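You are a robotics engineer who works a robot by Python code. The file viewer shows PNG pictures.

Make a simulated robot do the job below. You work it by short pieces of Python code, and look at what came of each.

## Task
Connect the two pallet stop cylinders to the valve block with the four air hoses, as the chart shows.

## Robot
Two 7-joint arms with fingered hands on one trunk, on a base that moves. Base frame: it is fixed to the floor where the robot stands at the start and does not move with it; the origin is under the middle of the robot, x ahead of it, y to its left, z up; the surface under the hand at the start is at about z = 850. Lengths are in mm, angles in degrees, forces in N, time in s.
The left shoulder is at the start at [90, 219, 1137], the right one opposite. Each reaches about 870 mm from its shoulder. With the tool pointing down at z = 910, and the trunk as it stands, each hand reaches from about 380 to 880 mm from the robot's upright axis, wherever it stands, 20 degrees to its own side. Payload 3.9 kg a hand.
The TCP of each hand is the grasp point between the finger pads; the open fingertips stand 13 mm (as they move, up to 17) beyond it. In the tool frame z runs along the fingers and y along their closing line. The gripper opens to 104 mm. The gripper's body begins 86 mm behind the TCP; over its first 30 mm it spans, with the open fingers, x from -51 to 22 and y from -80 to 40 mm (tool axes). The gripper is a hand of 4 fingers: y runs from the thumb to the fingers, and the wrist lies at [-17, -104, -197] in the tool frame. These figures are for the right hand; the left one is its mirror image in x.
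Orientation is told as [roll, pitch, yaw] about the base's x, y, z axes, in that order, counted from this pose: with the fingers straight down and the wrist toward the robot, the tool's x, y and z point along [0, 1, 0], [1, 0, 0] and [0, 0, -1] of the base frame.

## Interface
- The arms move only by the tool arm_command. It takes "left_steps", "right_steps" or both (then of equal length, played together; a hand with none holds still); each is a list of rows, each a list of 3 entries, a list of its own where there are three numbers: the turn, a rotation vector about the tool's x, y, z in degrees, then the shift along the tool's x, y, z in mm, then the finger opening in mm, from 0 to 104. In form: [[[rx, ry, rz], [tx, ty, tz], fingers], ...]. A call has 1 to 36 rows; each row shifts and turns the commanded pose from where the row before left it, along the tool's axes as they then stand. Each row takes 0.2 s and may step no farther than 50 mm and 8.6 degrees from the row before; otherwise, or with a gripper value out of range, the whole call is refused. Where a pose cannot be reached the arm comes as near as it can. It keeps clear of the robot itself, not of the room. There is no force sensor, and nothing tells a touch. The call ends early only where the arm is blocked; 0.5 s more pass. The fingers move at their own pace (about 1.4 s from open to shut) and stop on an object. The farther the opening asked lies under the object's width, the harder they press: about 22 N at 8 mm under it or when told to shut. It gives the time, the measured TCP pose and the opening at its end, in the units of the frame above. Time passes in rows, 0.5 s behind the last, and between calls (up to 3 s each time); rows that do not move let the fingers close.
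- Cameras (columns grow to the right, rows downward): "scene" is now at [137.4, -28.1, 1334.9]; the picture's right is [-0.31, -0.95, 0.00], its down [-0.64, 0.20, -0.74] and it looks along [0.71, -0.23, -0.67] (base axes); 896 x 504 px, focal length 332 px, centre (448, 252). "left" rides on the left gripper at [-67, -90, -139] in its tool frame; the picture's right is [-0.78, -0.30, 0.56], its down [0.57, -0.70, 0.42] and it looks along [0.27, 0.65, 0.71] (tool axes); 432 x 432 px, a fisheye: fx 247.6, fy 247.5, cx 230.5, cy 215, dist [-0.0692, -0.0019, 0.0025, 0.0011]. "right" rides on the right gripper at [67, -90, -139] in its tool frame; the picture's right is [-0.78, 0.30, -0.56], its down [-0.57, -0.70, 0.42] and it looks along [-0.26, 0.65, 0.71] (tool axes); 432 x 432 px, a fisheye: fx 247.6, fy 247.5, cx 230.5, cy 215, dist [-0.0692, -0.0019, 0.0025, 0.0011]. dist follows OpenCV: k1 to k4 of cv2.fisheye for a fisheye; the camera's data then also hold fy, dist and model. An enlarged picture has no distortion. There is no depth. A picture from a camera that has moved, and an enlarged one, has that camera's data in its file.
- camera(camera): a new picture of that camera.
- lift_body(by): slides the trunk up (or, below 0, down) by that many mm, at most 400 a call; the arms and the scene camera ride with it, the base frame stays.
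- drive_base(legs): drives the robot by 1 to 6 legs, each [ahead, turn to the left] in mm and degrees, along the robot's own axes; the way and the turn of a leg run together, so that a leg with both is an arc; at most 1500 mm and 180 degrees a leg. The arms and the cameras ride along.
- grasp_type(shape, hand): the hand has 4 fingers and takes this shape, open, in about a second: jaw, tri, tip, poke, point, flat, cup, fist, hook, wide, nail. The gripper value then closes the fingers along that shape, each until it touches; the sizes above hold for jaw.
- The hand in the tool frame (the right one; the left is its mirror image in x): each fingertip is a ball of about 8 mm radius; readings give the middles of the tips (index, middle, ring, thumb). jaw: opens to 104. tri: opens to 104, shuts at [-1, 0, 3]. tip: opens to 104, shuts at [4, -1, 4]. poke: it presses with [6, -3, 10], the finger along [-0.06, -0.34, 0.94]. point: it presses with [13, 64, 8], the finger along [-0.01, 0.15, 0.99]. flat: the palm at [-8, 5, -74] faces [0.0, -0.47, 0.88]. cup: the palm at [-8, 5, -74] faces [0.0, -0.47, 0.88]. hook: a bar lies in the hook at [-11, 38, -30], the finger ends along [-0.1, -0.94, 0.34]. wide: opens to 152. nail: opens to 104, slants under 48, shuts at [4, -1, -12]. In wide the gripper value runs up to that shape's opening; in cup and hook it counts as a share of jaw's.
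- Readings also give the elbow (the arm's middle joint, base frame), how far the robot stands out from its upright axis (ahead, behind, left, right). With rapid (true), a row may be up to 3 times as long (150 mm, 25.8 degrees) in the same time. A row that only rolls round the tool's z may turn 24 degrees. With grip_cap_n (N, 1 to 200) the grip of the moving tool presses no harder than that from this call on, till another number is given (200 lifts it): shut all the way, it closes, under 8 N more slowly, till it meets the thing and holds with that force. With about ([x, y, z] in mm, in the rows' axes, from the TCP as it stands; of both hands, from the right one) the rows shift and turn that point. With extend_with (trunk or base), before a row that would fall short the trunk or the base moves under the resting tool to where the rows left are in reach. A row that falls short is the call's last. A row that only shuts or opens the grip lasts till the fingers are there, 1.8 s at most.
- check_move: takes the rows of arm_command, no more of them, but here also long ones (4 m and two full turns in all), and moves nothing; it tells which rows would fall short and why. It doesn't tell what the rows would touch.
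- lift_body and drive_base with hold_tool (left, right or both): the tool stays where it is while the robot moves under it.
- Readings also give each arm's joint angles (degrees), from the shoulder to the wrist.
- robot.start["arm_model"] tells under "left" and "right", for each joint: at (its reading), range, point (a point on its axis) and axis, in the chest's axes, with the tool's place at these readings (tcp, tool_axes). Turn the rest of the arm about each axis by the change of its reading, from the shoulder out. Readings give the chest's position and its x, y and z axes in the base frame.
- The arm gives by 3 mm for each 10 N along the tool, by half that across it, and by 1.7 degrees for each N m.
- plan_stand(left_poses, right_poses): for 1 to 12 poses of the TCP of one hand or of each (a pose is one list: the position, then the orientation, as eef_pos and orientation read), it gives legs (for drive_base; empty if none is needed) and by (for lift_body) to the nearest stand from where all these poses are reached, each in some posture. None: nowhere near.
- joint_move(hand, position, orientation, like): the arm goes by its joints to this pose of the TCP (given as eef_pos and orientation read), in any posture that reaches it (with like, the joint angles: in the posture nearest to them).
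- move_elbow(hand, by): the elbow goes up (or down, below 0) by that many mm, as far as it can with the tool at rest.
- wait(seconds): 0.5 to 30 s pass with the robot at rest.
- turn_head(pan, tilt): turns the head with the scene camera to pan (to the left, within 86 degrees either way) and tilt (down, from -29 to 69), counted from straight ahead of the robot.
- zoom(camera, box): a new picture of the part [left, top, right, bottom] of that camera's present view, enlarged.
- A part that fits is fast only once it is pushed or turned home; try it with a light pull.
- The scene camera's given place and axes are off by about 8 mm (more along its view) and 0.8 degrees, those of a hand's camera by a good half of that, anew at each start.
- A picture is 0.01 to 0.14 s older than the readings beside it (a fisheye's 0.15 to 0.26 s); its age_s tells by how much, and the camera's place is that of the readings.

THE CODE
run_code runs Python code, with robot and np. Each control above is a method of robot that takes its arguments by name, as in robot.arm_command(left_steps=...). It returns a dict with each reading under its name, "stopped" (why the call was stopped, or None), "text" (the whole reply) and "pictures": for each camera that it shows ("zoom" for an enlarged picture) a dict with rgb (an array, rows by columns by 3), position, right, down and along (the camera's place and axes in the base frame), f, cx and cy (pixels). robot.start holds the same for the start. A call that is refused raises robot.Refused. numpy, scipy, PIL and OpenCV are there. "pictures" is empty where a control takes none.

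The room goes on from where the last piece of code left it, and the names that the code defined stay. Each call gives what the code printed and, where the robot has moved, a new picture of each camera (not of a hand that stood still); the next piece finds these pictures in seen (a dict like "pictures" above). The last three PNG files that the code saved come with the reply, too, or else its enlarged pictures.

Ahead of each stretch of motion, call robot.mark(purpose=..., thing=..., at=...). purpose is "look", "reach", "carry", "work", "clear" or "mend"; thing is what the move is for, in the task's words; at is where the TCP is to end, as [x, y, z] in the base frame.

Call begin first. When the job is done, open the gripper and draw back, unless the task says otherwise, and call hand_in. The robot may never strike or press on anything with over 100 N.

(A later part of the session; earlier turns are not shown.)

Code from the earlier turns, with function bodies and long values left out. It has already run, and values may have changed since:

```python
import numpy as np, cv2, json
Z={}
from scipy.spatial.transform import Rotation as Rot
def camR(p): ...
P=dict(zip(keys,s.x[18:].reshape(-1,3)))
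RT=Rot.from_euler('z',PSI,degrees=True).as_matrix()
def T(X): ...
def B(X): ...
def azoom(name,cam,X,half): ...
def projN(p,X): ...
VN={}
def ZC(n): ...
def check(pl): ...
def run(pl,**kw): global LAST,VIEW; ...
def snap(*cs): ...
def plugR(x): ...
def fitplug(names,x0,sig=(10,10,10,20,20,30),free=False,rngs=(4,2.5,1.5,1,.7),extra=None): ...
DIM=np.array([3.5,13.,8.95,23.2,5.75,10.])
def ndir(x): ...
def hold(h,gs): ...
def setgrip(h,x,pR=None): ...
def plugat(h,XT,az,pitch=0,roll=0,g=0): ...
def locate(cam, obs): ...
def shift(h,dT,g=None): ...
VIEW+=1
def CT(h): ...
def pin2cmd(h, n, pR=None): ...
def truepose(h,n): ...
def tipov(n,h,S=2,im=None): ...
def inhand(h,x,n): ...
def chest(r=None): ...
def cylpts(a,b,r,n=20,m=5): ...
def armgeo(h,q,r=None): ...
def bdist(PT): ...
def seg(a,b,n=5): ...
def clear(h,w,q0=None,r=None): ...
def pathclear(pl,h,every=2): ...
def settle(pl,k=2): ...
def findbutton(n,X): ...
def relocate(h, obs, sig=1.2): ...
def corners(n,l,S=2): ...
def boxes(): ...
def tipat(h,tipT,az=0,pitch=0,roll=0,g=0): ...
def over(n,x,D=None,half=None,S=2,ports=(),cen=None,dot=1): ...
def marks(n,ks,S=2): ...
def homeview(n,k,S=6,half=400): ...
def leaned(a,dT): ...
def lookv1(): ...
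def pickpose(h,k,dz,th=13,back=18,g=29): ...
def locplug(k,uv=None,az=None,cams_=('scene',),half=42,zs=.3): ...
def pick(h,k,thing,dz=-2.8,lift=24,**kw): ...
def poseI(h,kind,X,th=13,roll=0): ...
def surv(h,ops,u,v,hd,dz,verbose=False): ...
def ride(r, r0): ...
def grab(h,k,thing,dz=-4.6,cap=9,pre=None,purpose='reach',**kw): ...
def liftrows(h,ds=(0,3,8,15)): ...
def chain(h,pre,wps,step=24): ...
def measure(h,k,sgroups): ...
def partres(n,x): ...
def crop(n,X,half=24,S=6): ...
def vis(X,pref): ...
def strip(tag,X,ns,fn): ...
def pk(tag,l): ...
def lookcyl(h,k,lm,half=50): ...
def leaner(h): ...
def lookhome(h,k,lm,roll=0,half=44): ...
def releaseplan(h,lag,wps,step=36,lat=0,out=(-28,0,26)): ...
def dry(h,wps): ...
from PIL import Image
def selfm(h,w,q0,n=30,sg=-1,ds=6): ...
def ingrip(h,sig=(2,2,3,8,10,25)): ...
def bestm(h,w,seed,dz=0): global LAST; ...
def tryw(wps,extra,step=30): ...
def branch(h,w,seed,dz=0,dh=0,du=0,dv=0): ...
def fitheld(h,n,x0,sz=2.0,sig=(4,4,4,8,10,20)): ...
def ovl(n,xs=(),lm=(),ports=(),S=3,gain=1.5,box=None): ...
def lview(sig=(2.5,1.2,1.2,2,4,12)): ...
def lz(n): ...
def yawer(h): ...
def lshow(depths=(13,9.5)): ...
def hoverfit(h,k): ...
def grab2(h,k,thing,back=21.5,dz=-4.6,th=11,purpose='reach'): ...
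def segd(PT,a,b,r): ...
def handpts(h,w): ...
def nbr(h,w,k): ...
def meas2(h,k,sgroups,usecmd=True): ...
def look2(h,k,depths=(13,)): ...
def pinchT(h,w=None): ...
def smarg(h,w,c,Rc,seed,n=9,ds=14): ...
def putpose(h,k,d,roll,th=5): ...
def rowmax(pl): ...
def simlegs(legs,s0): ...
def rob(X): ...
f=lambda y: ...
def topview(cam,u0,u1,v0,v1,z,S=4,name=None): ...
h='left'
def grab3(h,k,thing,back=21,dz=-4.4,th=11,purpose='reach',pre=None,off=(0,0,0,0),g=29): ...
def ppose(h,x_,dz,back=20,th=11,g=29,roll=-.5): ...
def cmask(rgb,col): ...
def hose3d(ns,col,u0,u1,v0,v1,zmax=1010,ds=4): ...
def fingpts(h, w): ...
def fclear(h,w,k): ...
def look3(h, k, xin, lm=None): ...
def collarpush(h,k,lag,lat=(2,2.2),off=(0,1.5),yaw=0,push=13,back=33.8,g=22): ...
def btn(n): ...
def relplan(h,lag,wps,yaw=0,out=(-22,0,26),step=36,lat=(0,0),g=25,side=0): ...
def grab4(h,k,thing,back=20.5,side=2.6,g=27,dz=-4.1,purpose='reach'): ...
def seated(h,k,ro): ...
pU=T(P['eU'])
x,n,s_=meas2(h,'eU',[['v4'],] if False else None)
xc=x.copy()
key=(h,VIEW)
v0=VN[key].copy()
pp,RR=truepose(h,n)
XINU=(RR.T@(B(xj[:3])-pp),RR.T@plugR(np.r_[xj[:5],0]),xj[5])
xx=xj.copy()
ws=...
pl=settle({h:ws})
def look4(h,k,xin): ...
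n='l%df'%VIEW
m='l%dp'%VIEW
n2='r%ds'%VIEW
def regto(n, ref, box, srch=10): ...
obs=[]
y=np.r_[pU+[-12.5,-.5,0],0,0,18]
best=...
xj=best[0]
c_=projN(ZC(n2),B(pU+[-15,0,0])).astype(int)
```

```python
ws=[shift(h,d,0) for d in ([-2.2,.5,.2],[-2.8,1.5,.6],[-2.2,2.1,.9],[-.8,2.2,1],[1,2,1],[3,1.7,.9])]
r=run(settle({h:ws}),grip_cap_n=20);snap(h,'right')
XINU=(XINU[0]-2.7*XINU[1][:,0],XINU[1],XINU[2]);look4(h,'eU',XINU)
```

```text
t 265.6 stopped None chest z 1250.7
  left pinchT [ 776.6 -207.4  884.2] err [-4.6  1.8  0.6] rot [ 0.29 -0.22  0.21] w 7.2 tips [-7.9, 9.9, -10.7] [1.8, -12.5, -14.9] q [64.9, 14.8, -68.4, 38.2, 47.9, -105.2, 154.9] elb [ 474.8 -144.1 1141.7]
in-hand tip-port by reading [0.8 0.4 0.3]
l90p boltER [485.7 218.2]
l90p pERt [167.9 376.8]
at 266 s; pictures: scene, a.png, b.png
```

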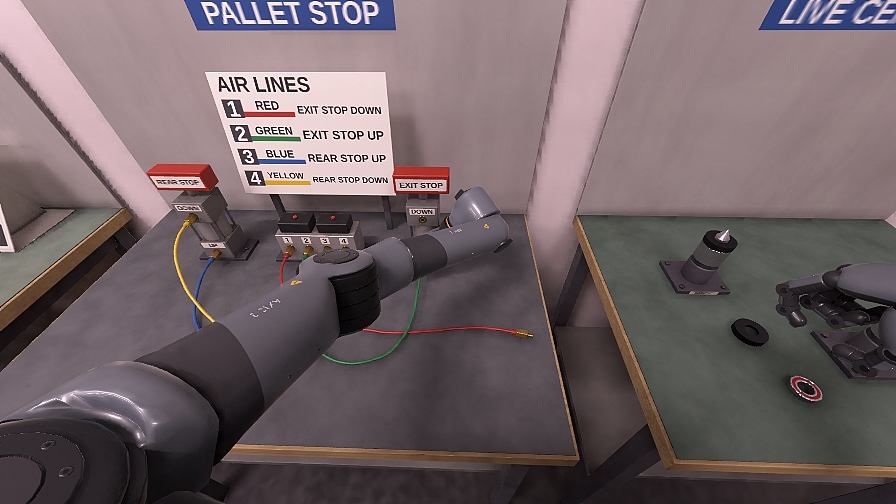

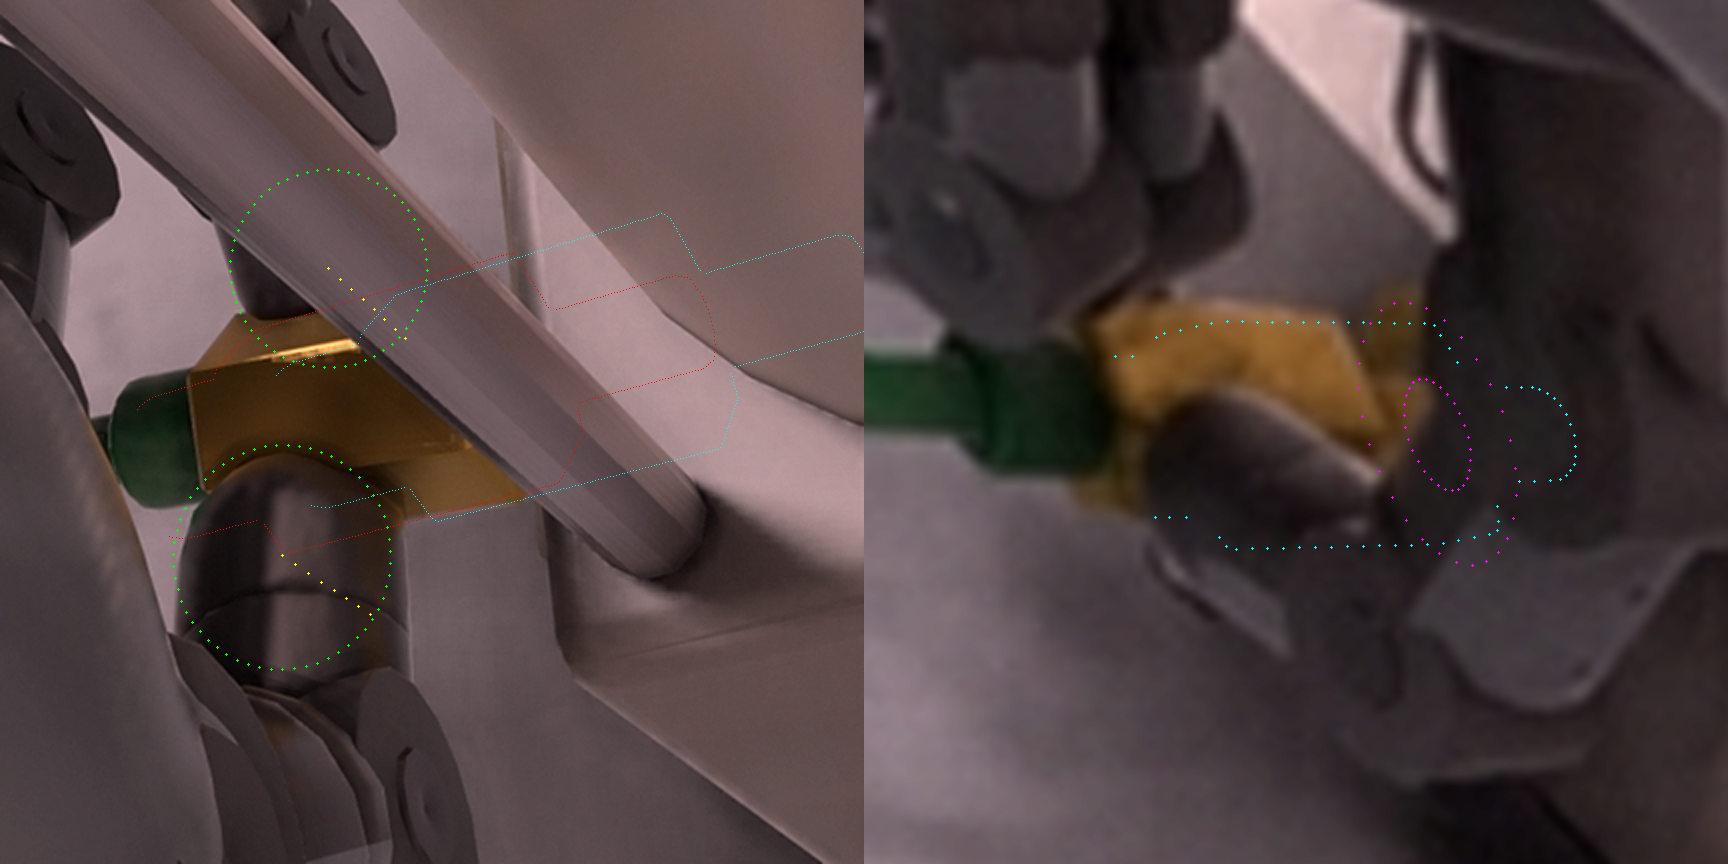

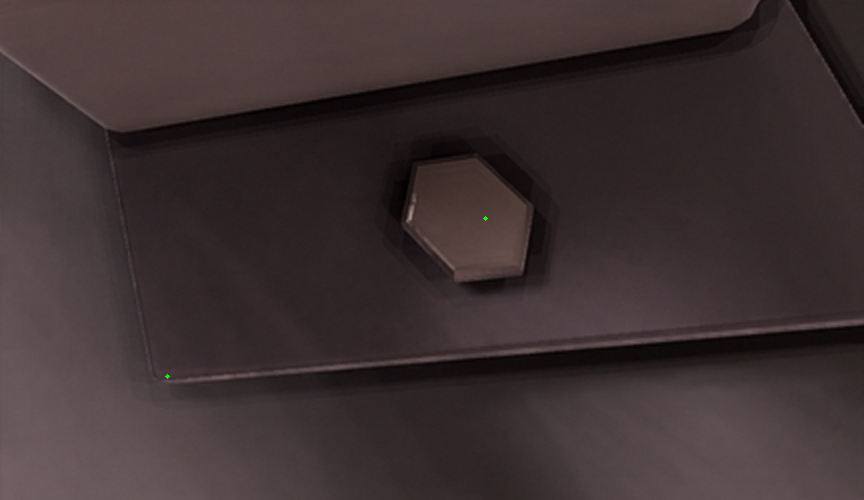

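```python
def regboth(bolt,corner):
    global n,m,n2
    n='l%df'%VIEW;m='l%dp'%VIEW;n2='r%ds'%VIEW
    VN[(h,VIEW)]=np.zeros(6);relocate(h,[(m,P['boltER'],np.array(bolt)/2),(m,P['pERt'],np.array(corner)/2)],sig=1.5)
    obs=[]
    for k in ('boltER','pERt'):
        uv,s=regto(n2,'r88s',(P[k],16));obs.append((n2,P[k],uv))
    locate('right',obs)
regboth((468,216),(156,380))
y=np.r_[pU+[-13,-.5,0],-4,0,22]
for ns in ([n],[n,n2]):
    o=fitplug(ns,y,sig=(3,3,3,4,4,15),rngs=(2.5,1.5,1,.7));print(o[0],o[2:],o[0][:3]+13*ndir(o[0])-pU)
xj=o[0];inhand(h,xj,n);c_=projN(ZC(n2),B(pU+[-15,0,0])).astype(int)
bx_=(c_[0]-42,c_[1]-36,c_[0]+36,c_[1]+36)
Image.fromarray(np.hstack([ovl(n,[(xj,(0,255,255))],[],['eU'],S=2,gain=1.3),ovl(n2,[(xj,(0,255,255))],[],['eU'],S=12,gain=1.8,box=bx_)])).save('a.png')
c1=projN(ZC('r69eU'),P['eU']).astype(int);Image.fromarray(np.hstack([ovl('r69eU',[],['boltER','pERt'],['eU'],S=6,gain=1.6,box=(c1[0]-30,c1[1]-40,c1[0]+90,c1[1]+90)),cv2.resize(Z['l63eU']['rgb'],(780,780),interpolation=cv2.INTER_CUBIC)])).save('b.png')
```

```text
shift T [ 1.4 -0.1 -0.1] res [ 0.5  0.5 -0.1 -0.6]
VN ('right', 90) [-0.31 -0.32 -0.54  0.06 -0.03  0.  ] res [ 0.9 -0.8 -1.   0.7]
[ 788.1 -205.2  873.8   -4.4   -8.8   14.3] ([61], np.float64(0.7212094575774075)) [-3.6  2.2 -9.7]
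[ 792.  -209.   882.7   -2.9   -1.    18.2] ([60, 15], np.float64(0.5725537273522924)) [ 0.5 -1.2  0.9]
  tips in plug frame [array([-15.7,  12.9,   0.2]), array([-18.2, -11.6,   2.3])] origin in tool [-18.6  -7.4  -9.4] dir [-0.939 -0.318  0.13 ] roll 18.2
at 266 s; pictures: a.png, b.png
```

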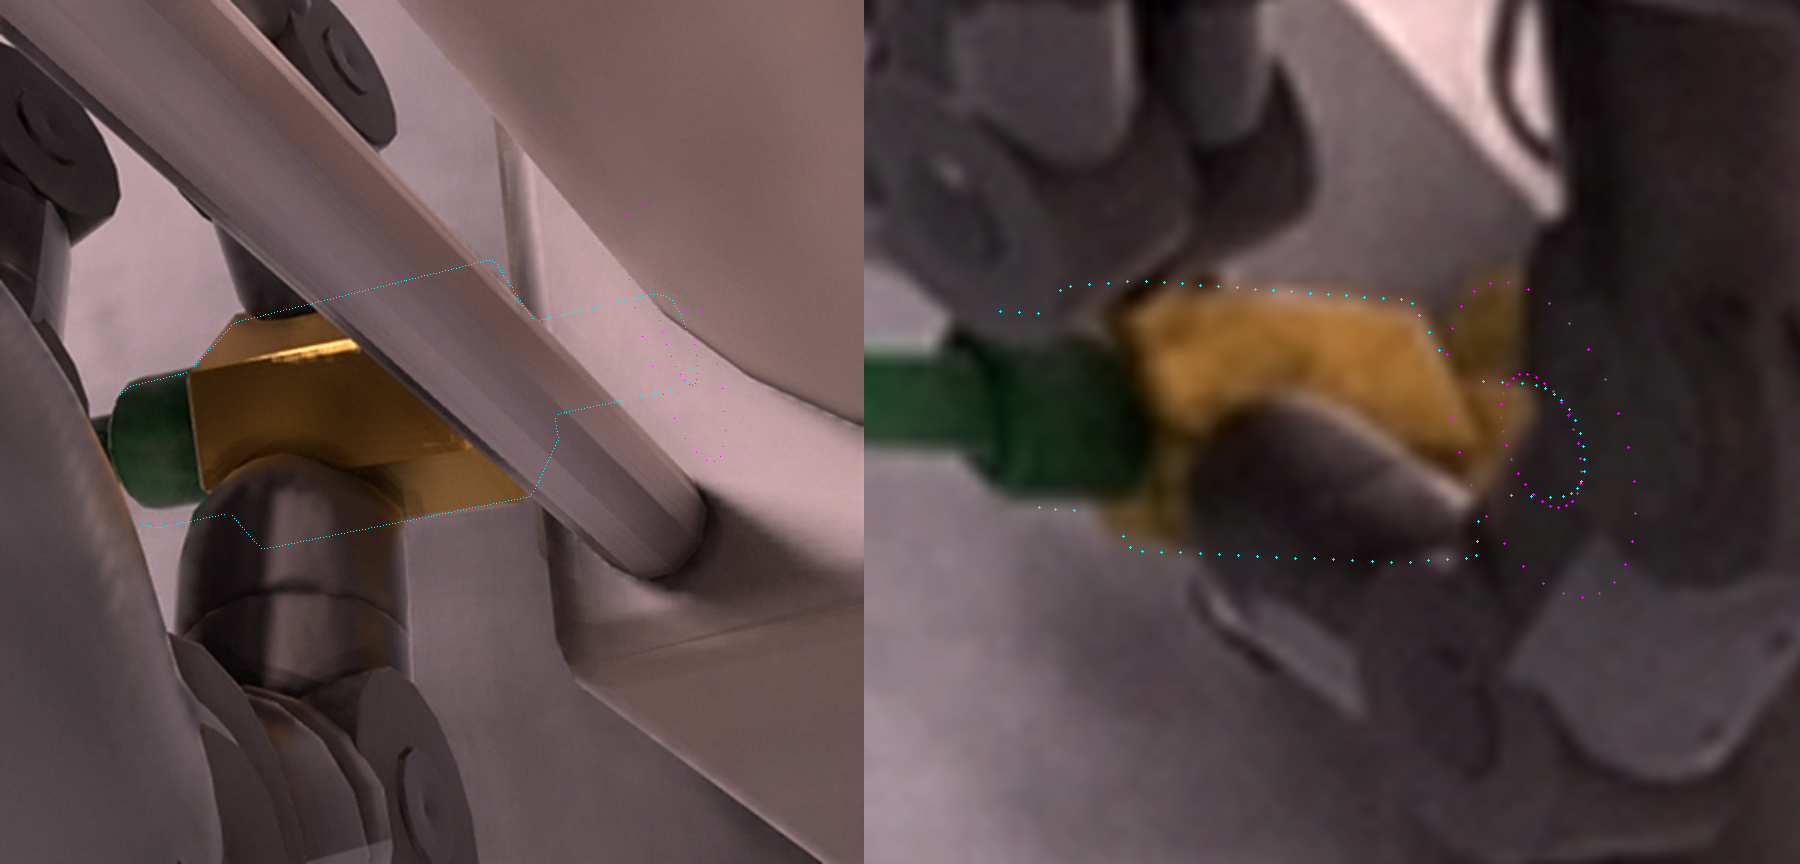

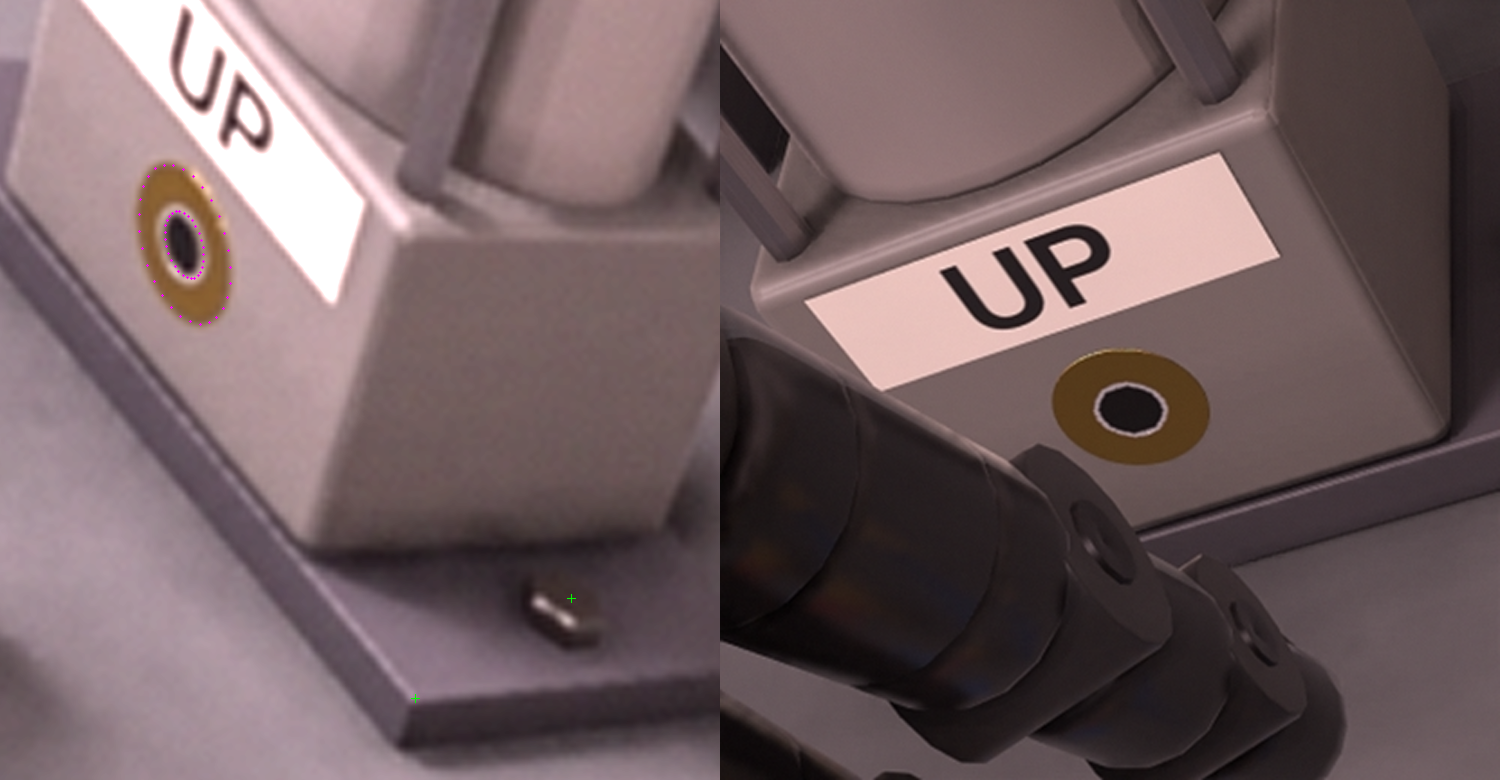

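```python
xstuck=xj.copy()
ws=[shift(h,d,0) for d in ([-3,0,0],[-6,0,0],[-8.5,0,0])]
robot.mark(purpose='mend',thing='line the green plug up anew with EXIT STOP UP',at=list(ws[-1][0]))
r=run(settle({h:ws}),grip_cap_n=20);snap(h,'right')
pp,RR=truepose(h,n);XINU=(RR.T@(B(xj[:3])-pp),RR.T@plugR(np.r_[xj[:5],0]),xj[5]);look4(h,'eU',XINU)
```

```text
t 266.8 stopped None chest z 1249.4
  left pinchT [ 774.2 -208.5  884.9] err [1.5 0.7 1.3] rot [ 0.32 -0.31  0.11] w 8.9 tips [-8.1, 10.8, -12.1] [-2.1, -15.5, -12.7] q [64.1, 18.1, -69.4, 44.8, 49.6, -106.8, 157.6] elb [ 478.5 -129.6 1140.9]
in-hand tip-port by reading [-4.2 -1.2  2. ]
l91p boltER [484.6 221.5]
l91p pERt [165.9 379.5]
at 267 s; pictures: scene, left, a.png, b.png
```

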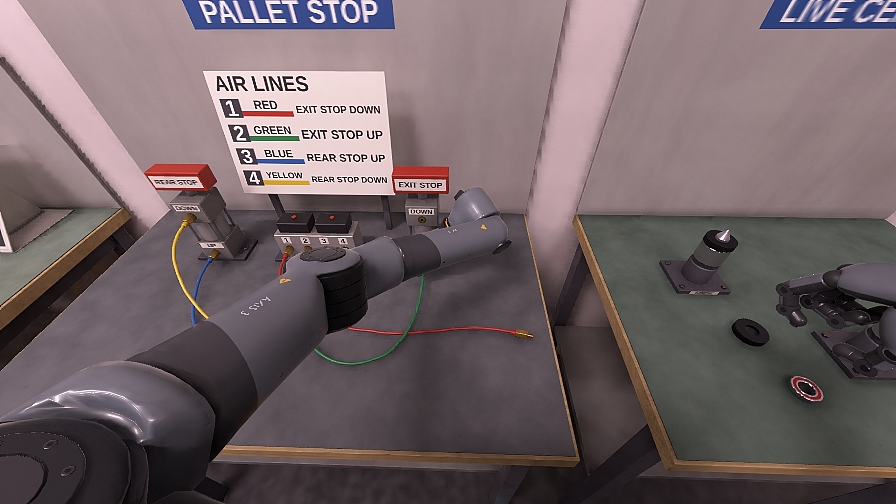

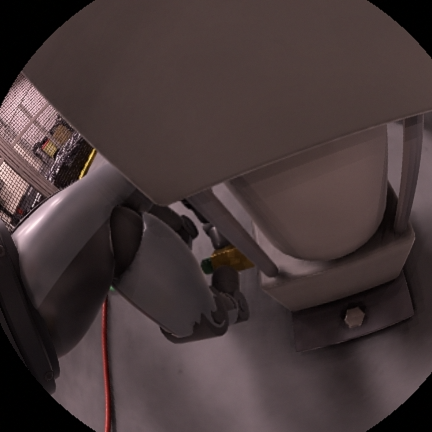

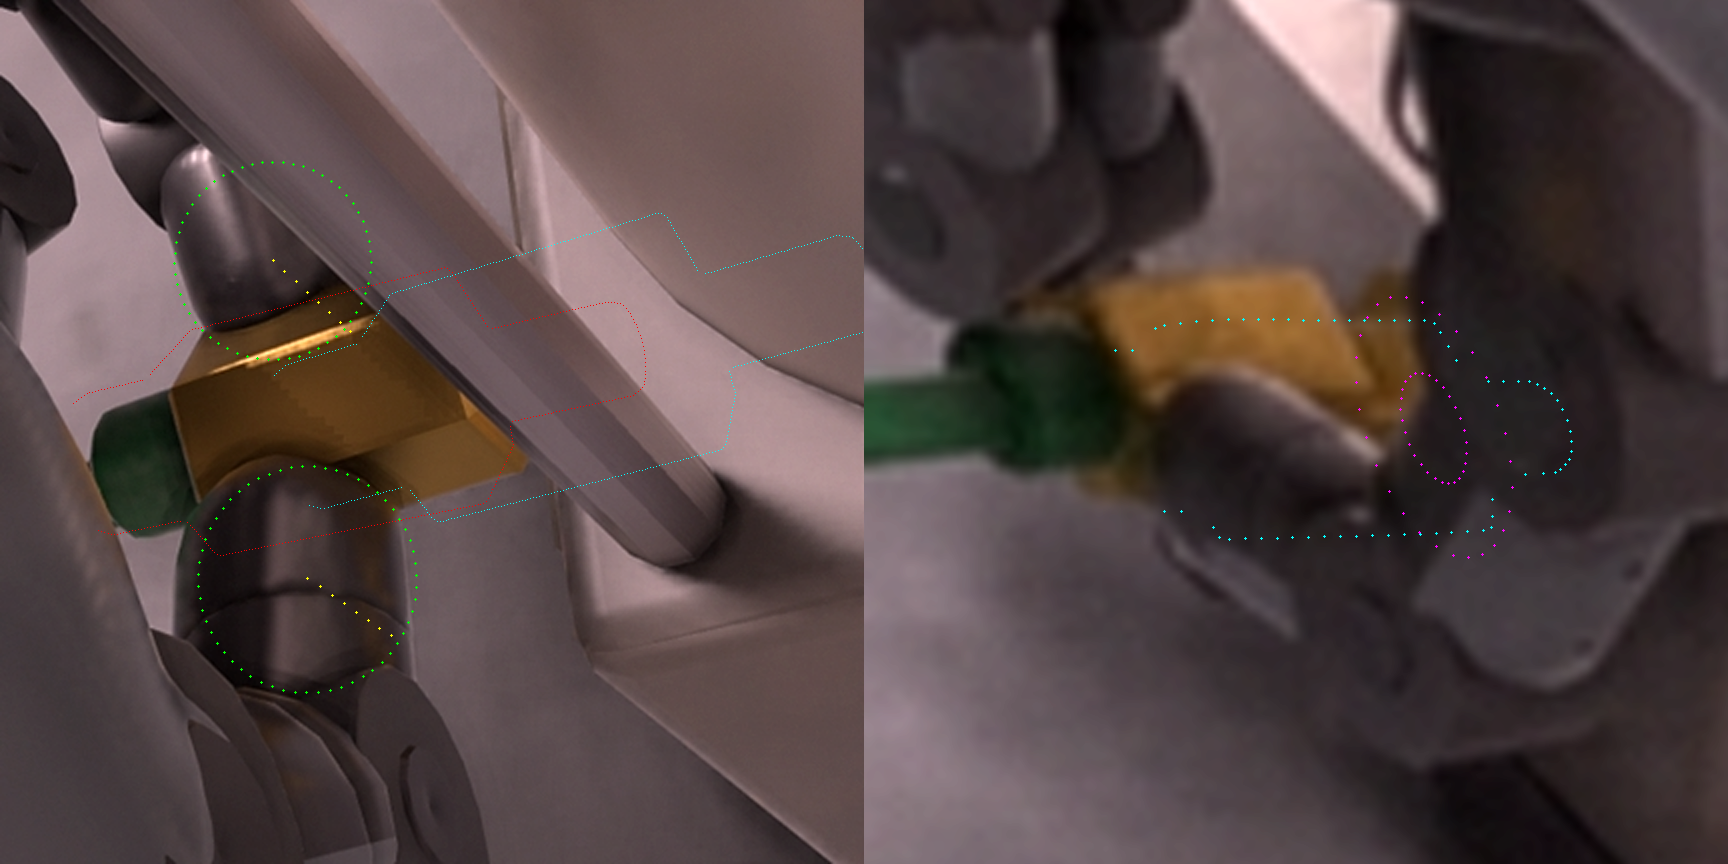

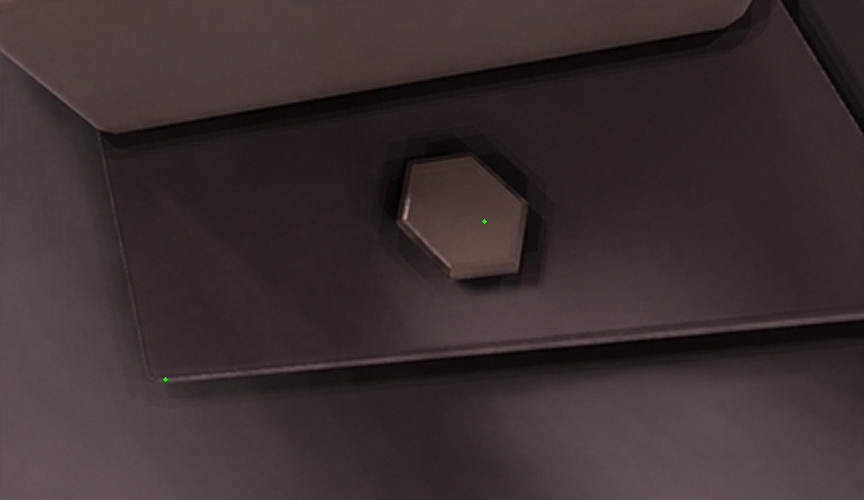

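```python
regboth((462,215),(151,378))
def regring(n2,dx=1.2,dy=-.8):
    Z[n2]=dict(Z[n2]);Z[n2]['cx']+=dx;Z[n2]['cy']+=dy
regring(n2)
y=np.r_[pU+[-14,0,1],5,1,15]
for dr in (0,8):
  for dv in (0,1):
    o=fitplug([n,n2],y+[0,dv,0,0,0,dr],sig=(3,3,3,4,4,15),rngs=(2.5,1.5,1,.7));print(o[0],o[2:],o[0][:3]+13*ndir(o[0])-pU)
xj=o[0];inhand(h,xj,n);c_=projN(ZC(n2),B(pU+[-15,0,0])).astype(int);bx_=(c_[0]-42,c_[1]-36,c_[0]+36,c_[1]+36)
def wire(n,x,S,box=None,gain=1.4,ports=()):
    im=ovl(n,[(x,(0,255,255))],[],ports,S=S,gain=gain);p=ZC(n);R=plugR(x)
    for a in range(0,360,60):
        for e in (-.25,-DIM[3]+.25):
            q=projN(p,B(x[:3])+R@np.array([e,8.8*np.cos(np.radians(a)),8.8*np.sin(np.radians(a))]))*S;cv2.circle(im,(int(q[0]),int(q[1])),2,(255,0,0),-1)
            if e>-1: cv2.putText(im,str(a),(int(q[0])+4,int(q[1])),0,.4,(255,255,255))
    return im if box is None else im[box[1]*S:box[3]*S,box[0]*S:box[2]*S]
Image.fromarray(np.hstack([wire(n,xj,2,ports=['eU']),wire(n2,xj,12,bx_,1.8,['eU'])])).save('a.png')
```

```text
shift T [ 1.6 -0.5 -0.1] res [ 0.6  0.5 -0.2 -0.5]
VN ('right', 91) [-0.21  0.11 -0.11  0.01 -0.02 -0.02] res [-0.1 -1.   0.   1. ]
[ 790.6 -206.6  882.4    4.9    0.2   20.2] ([78, 24], np.float64(0.45272352448092185)) [-1.   2.9  0.9]
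[ 790.5 -206.6  882.3    4.6    0.3   20.3] ([77, 23], np.float64(0.4597093658077331)) [-1.1  2.8  0.8]
[ 790.5 -206.6  882.3    4.7    0.3   20.5] ([78, 24], np.float64(0.4536572238463461)) [-1.1  2.9  0.8]
[ 790.5 -206.6  882.3    4.6    0.3   20.4] ([77, 23], np.float64(0.45977330337673633)) [-1.1  2.8  0.8]
  tips in plug frame [array([-15.7,  13. ,   3.2]), array([-16.6, -13.9,   2.2])] origin in tool [-20.6  -5.1  -7.8] dir [-0.975 -0.19   0.118] roll 20.4
at 267 s; pictures: a.png
```

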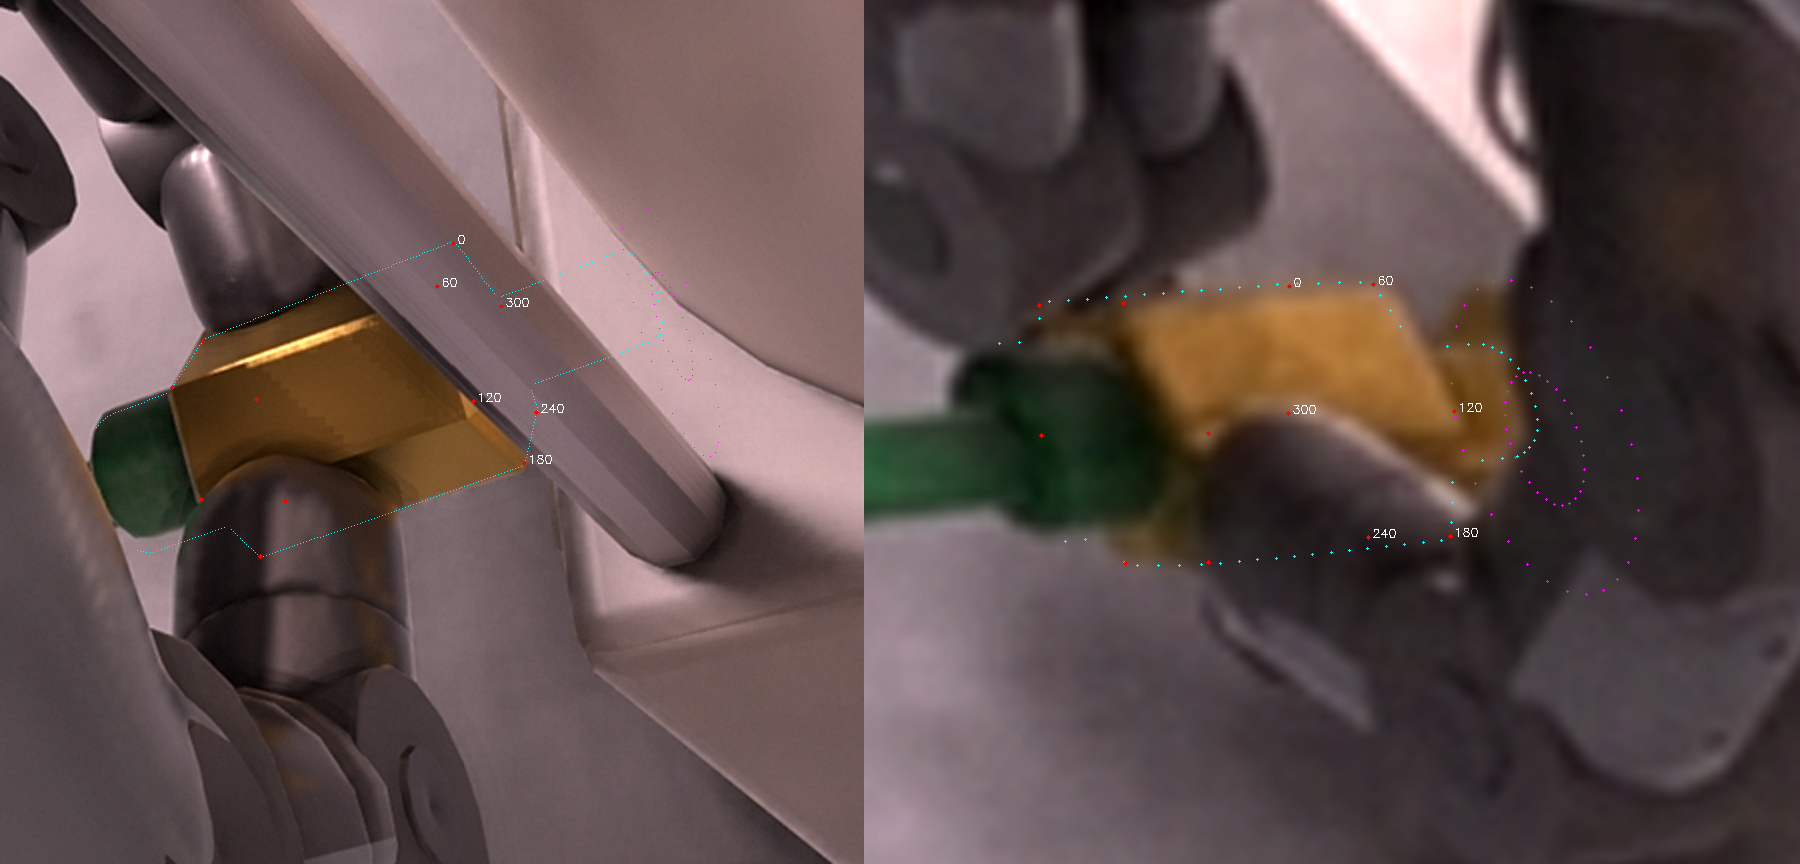

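```python
pp,RR=truepose(h,n);XINU=(RR.T@(B(xj[:3])-pp),RR.T@plugR(np.r_[xj[:5],0]),xj[5])
ws=[shift(h,d,0) for d in ([-.3,-1.2,-.8],[0,-2.3,-1.6],[1.5,-2.3,-1.6],[3,-2.3,-1.6],[4.5,-2.3,-1.6],[6,-2.3,-1.6],[7.5,-2.3,-1.6])]
robot.mark(purpose='work',thing='push the green plug into EXIT STOP UP',at=list(ws[-1][0]))
r=run(settle({h:ws}),grip_cap_n=20);snap(h,'right');look4(h,'eU',XINU)
```

```text
t 268.7 stopped None chest z 1251.0
  left pinchT [ 778.2 -209.7  882.1] err [-2.   1.8  0.1] rot [ 0.32 -0.31  0.21] w 8.9 tips [-8.1, 10.8, -12.1] [-0.6, -15.2, -13.6] q [65.7, 14.7, -70.6, 37.7, 50.1, -104.4, 155.4] elb [ 478.3 -147.  1145.2]
in-hand tip-port by reading [ 3.9  2.2 -2.5]
l92p boltER [501.9 222.9]
l92p pERt [173.6 389. ]
at 269 s; pictures: scene, left, a.png, b.png
```

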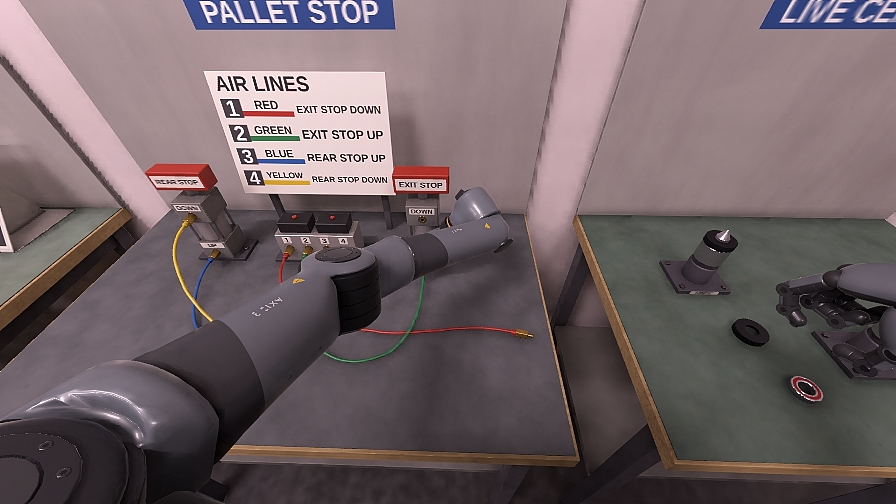

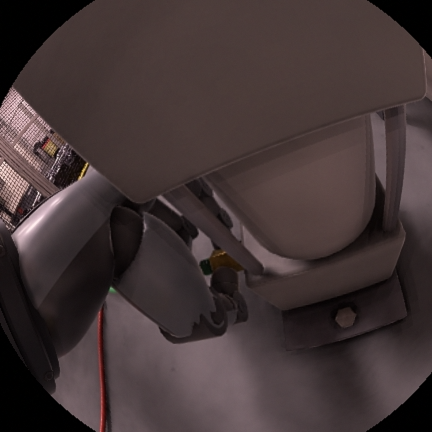

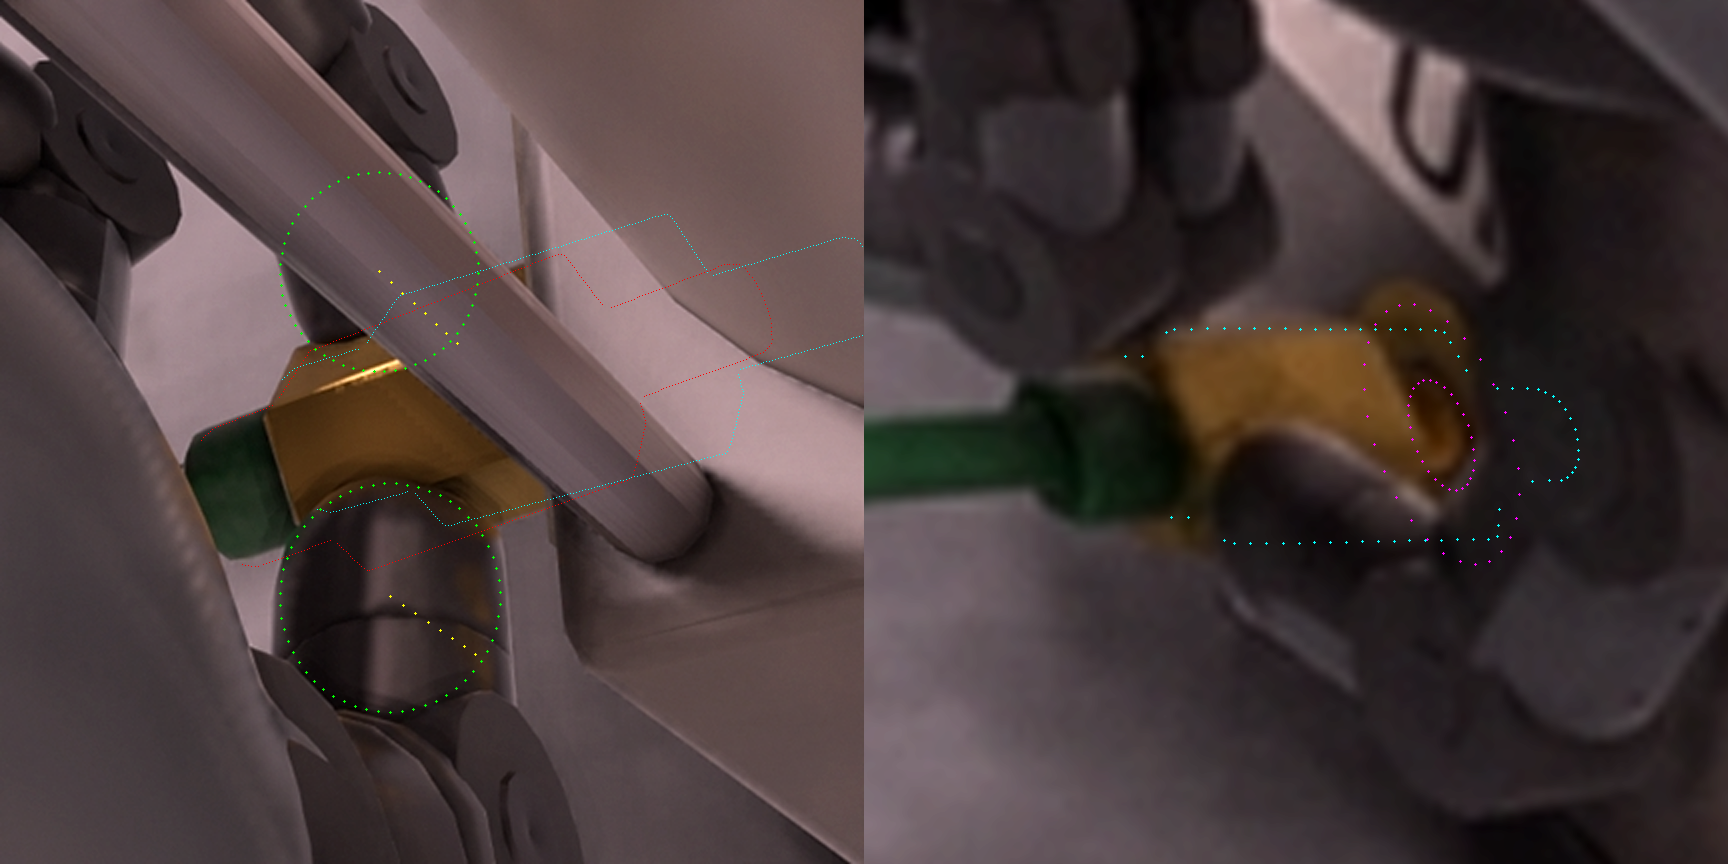

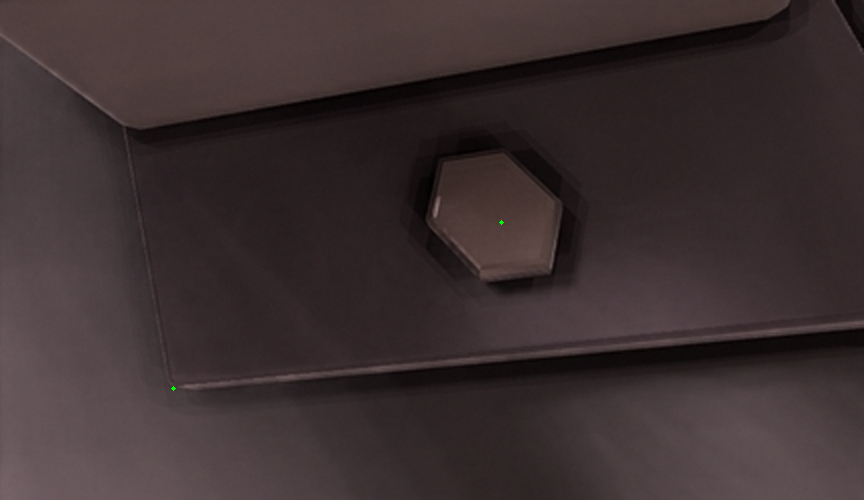

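```python
yw=yawer(h)
ws=[yw(a,[d,l,z]) for a,d,l,z in ((0,2,.4,.5),(.3,4,.6,.9),(.6,6,.5,1.1),(1,7.5,.3,1.2))]
pl=settle({h:ws});check(pl);print(clear(h,ws[-1])[2:])
r=run(pl,grip_cap_n=20);snap(h,'right');look4(h,'eU',XINU)
```

```text
every row is in reach
left fingertips at the last pose, as now bent (base frame): [[735.0, -348.0, 885.0], [711.0, -363.0, 927.0], [691.0, -366.0, 931.0], [728.0, -374.0, 885.0]]
('arm', (17.6, 'eup'), 'cam', (23.0, 'ehead'), 'hand', (2.6, 'elo'))
t 270.0 stopped None chest z 1250.7
  left pinchT [ 783.4 -208.9  883. ] err [-4.3  2.2 -0.2] rot [ 0.29 -0.23  0.61] w 8.7 tips [-8.1, 10.8, -12.1] [0.2, -13.6, -14.2] q [66.8, 13.1, -71.3, 33.9, 50.5, -103.0, 153.3] elb [ 475.  -157.2 1147.8]
in-hand tip-port by reading [ 8.5  2.  -1.2]
l93p boltER [502.6 224.9]
l93p pERt [180.3 394.6]
at 270 s; pictures: scene, left, a.png, b.png
```

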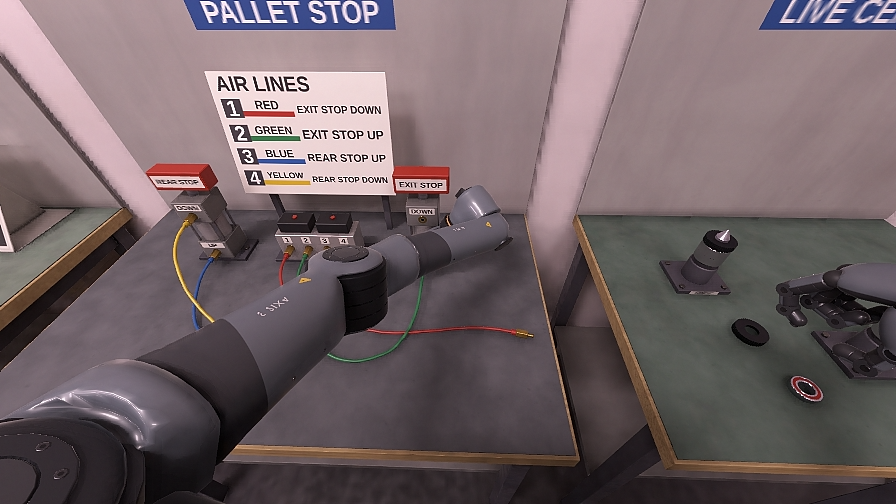

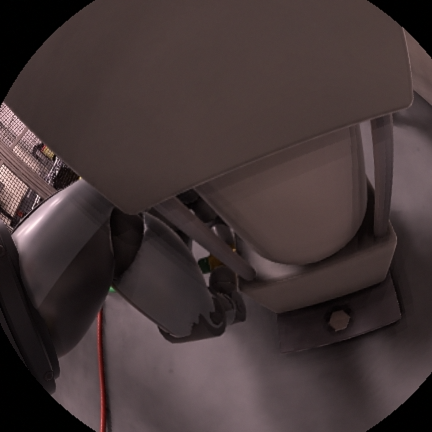

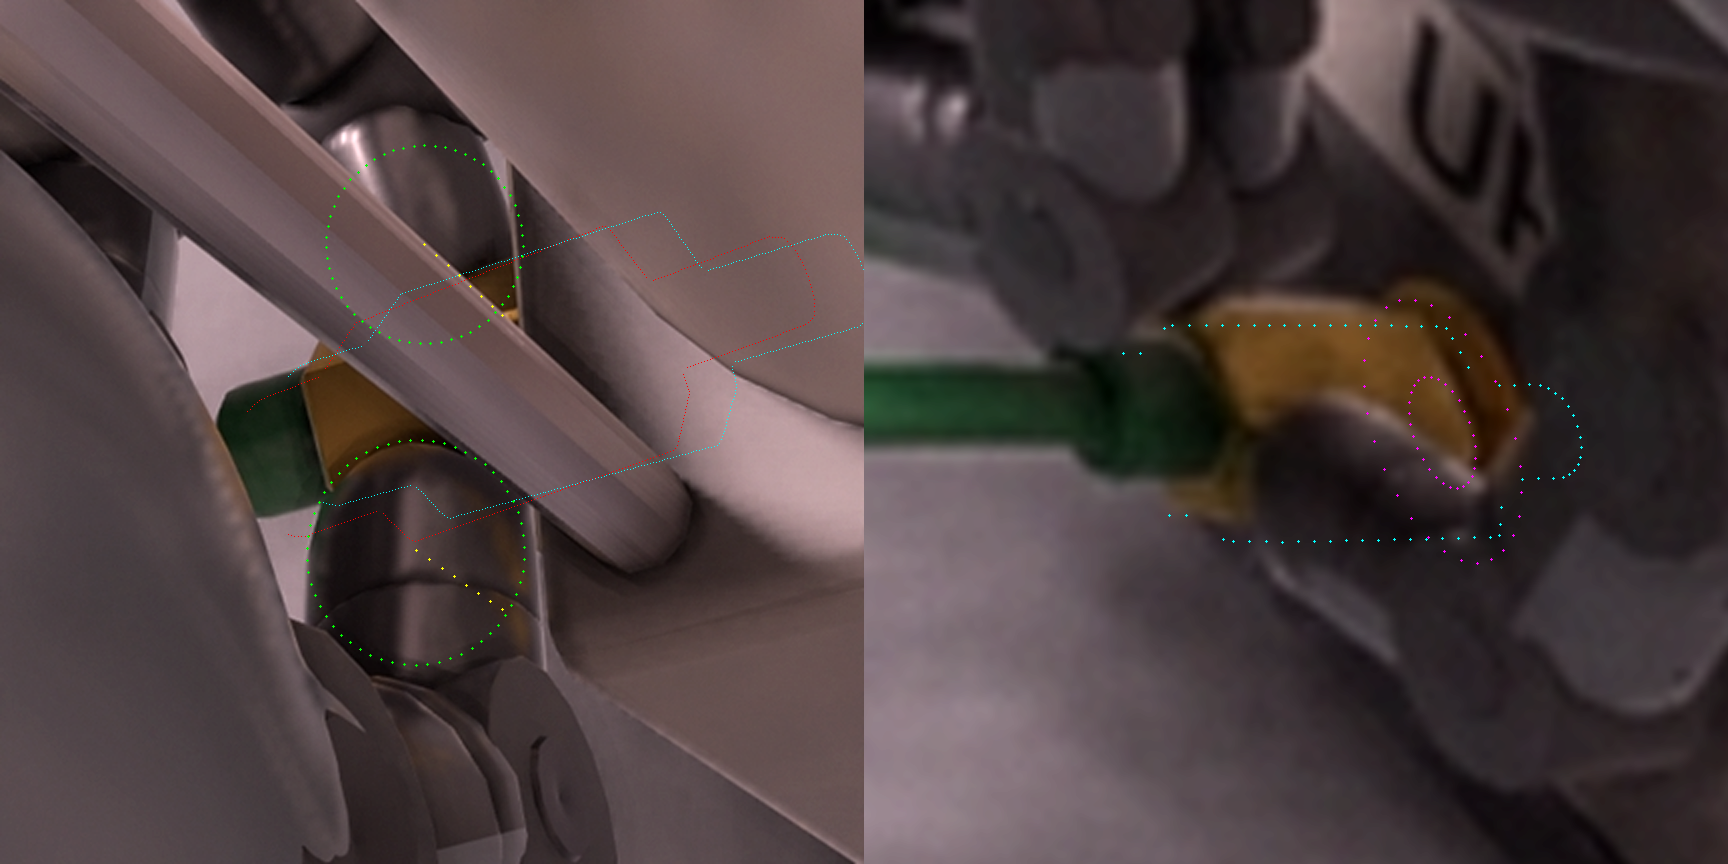

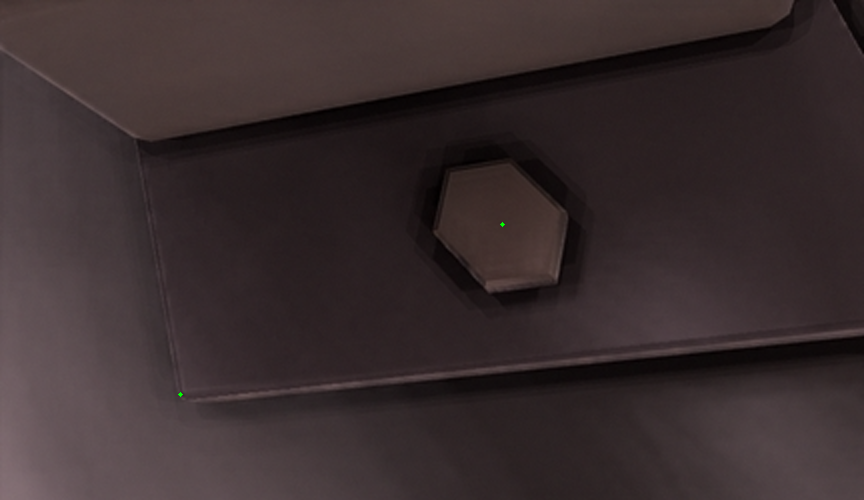

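```python
pl=collarpush(h,'eU',4.3,lat=(1.6,1.0),off=(-1.6,-1.7),yaw=-1,back=35.2,push=14.7,g=22);check(pl);print([pinchT(h,w).round(1) for w in pl[h]][::2],clear(h,pl[h][-1])[2:])
robot.mark(purpose='work',thing='take the green plug by its collar and press it home in EXIT STOP UP',at=list(pl[h][-1][0]))
r=run(pl,grip_cap_n=20);snap(h,'right');look4(h,'eU',XINU)
```

```text
every row is in reach
left fingertips at the last pose, as now bent (base frame): [[731.0, -348.0, 883.0], [707.0, -363.0, 925.0], [688.0, -367.0, 929.0], [725.0, -372.0, 883.0]]
[array([ 785.8, -210.6,  881.5]), array([ 784.8, -210. ,  879.8]), array([ 773.9, -210. ,  879.8]), array([ 769.3, -210. ,  879.8]), array([ 772.3, -210. ,  879.8]), array([ 777.8, -210.7,  880.3]), array([ 782.3, -211.3,  880.7]), array([ 784. , -211.6,  880.8])] ('arm', (19.6, 'eup'), 'cam', (22.6, 'eup'), 'hand', (5.7, 'elo'))
t 274.9 stopped None chest z 1251.0
  left pinchT [ 778.6 -210.   881.5] err [-5.4  1.6  0.6] rot [ 0.29 -0.24  0.51] w 5.1 tips [-8.6, 8.9, -11.1] [0.9, -10.8, -15.0] q [65.9, 13.4, -70.2, 35.4, 49.7, -104.1, 155.0] elb [ 474.7 -151.5 1145.4]
in-hand tip-port by reading [ 1.1  2.5 -1.6]
l94p boltER [497.8 221.8]
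l94p pERt [170.8 381.2]
at 275 s; pictures: scene, left, a.png, b.png
```

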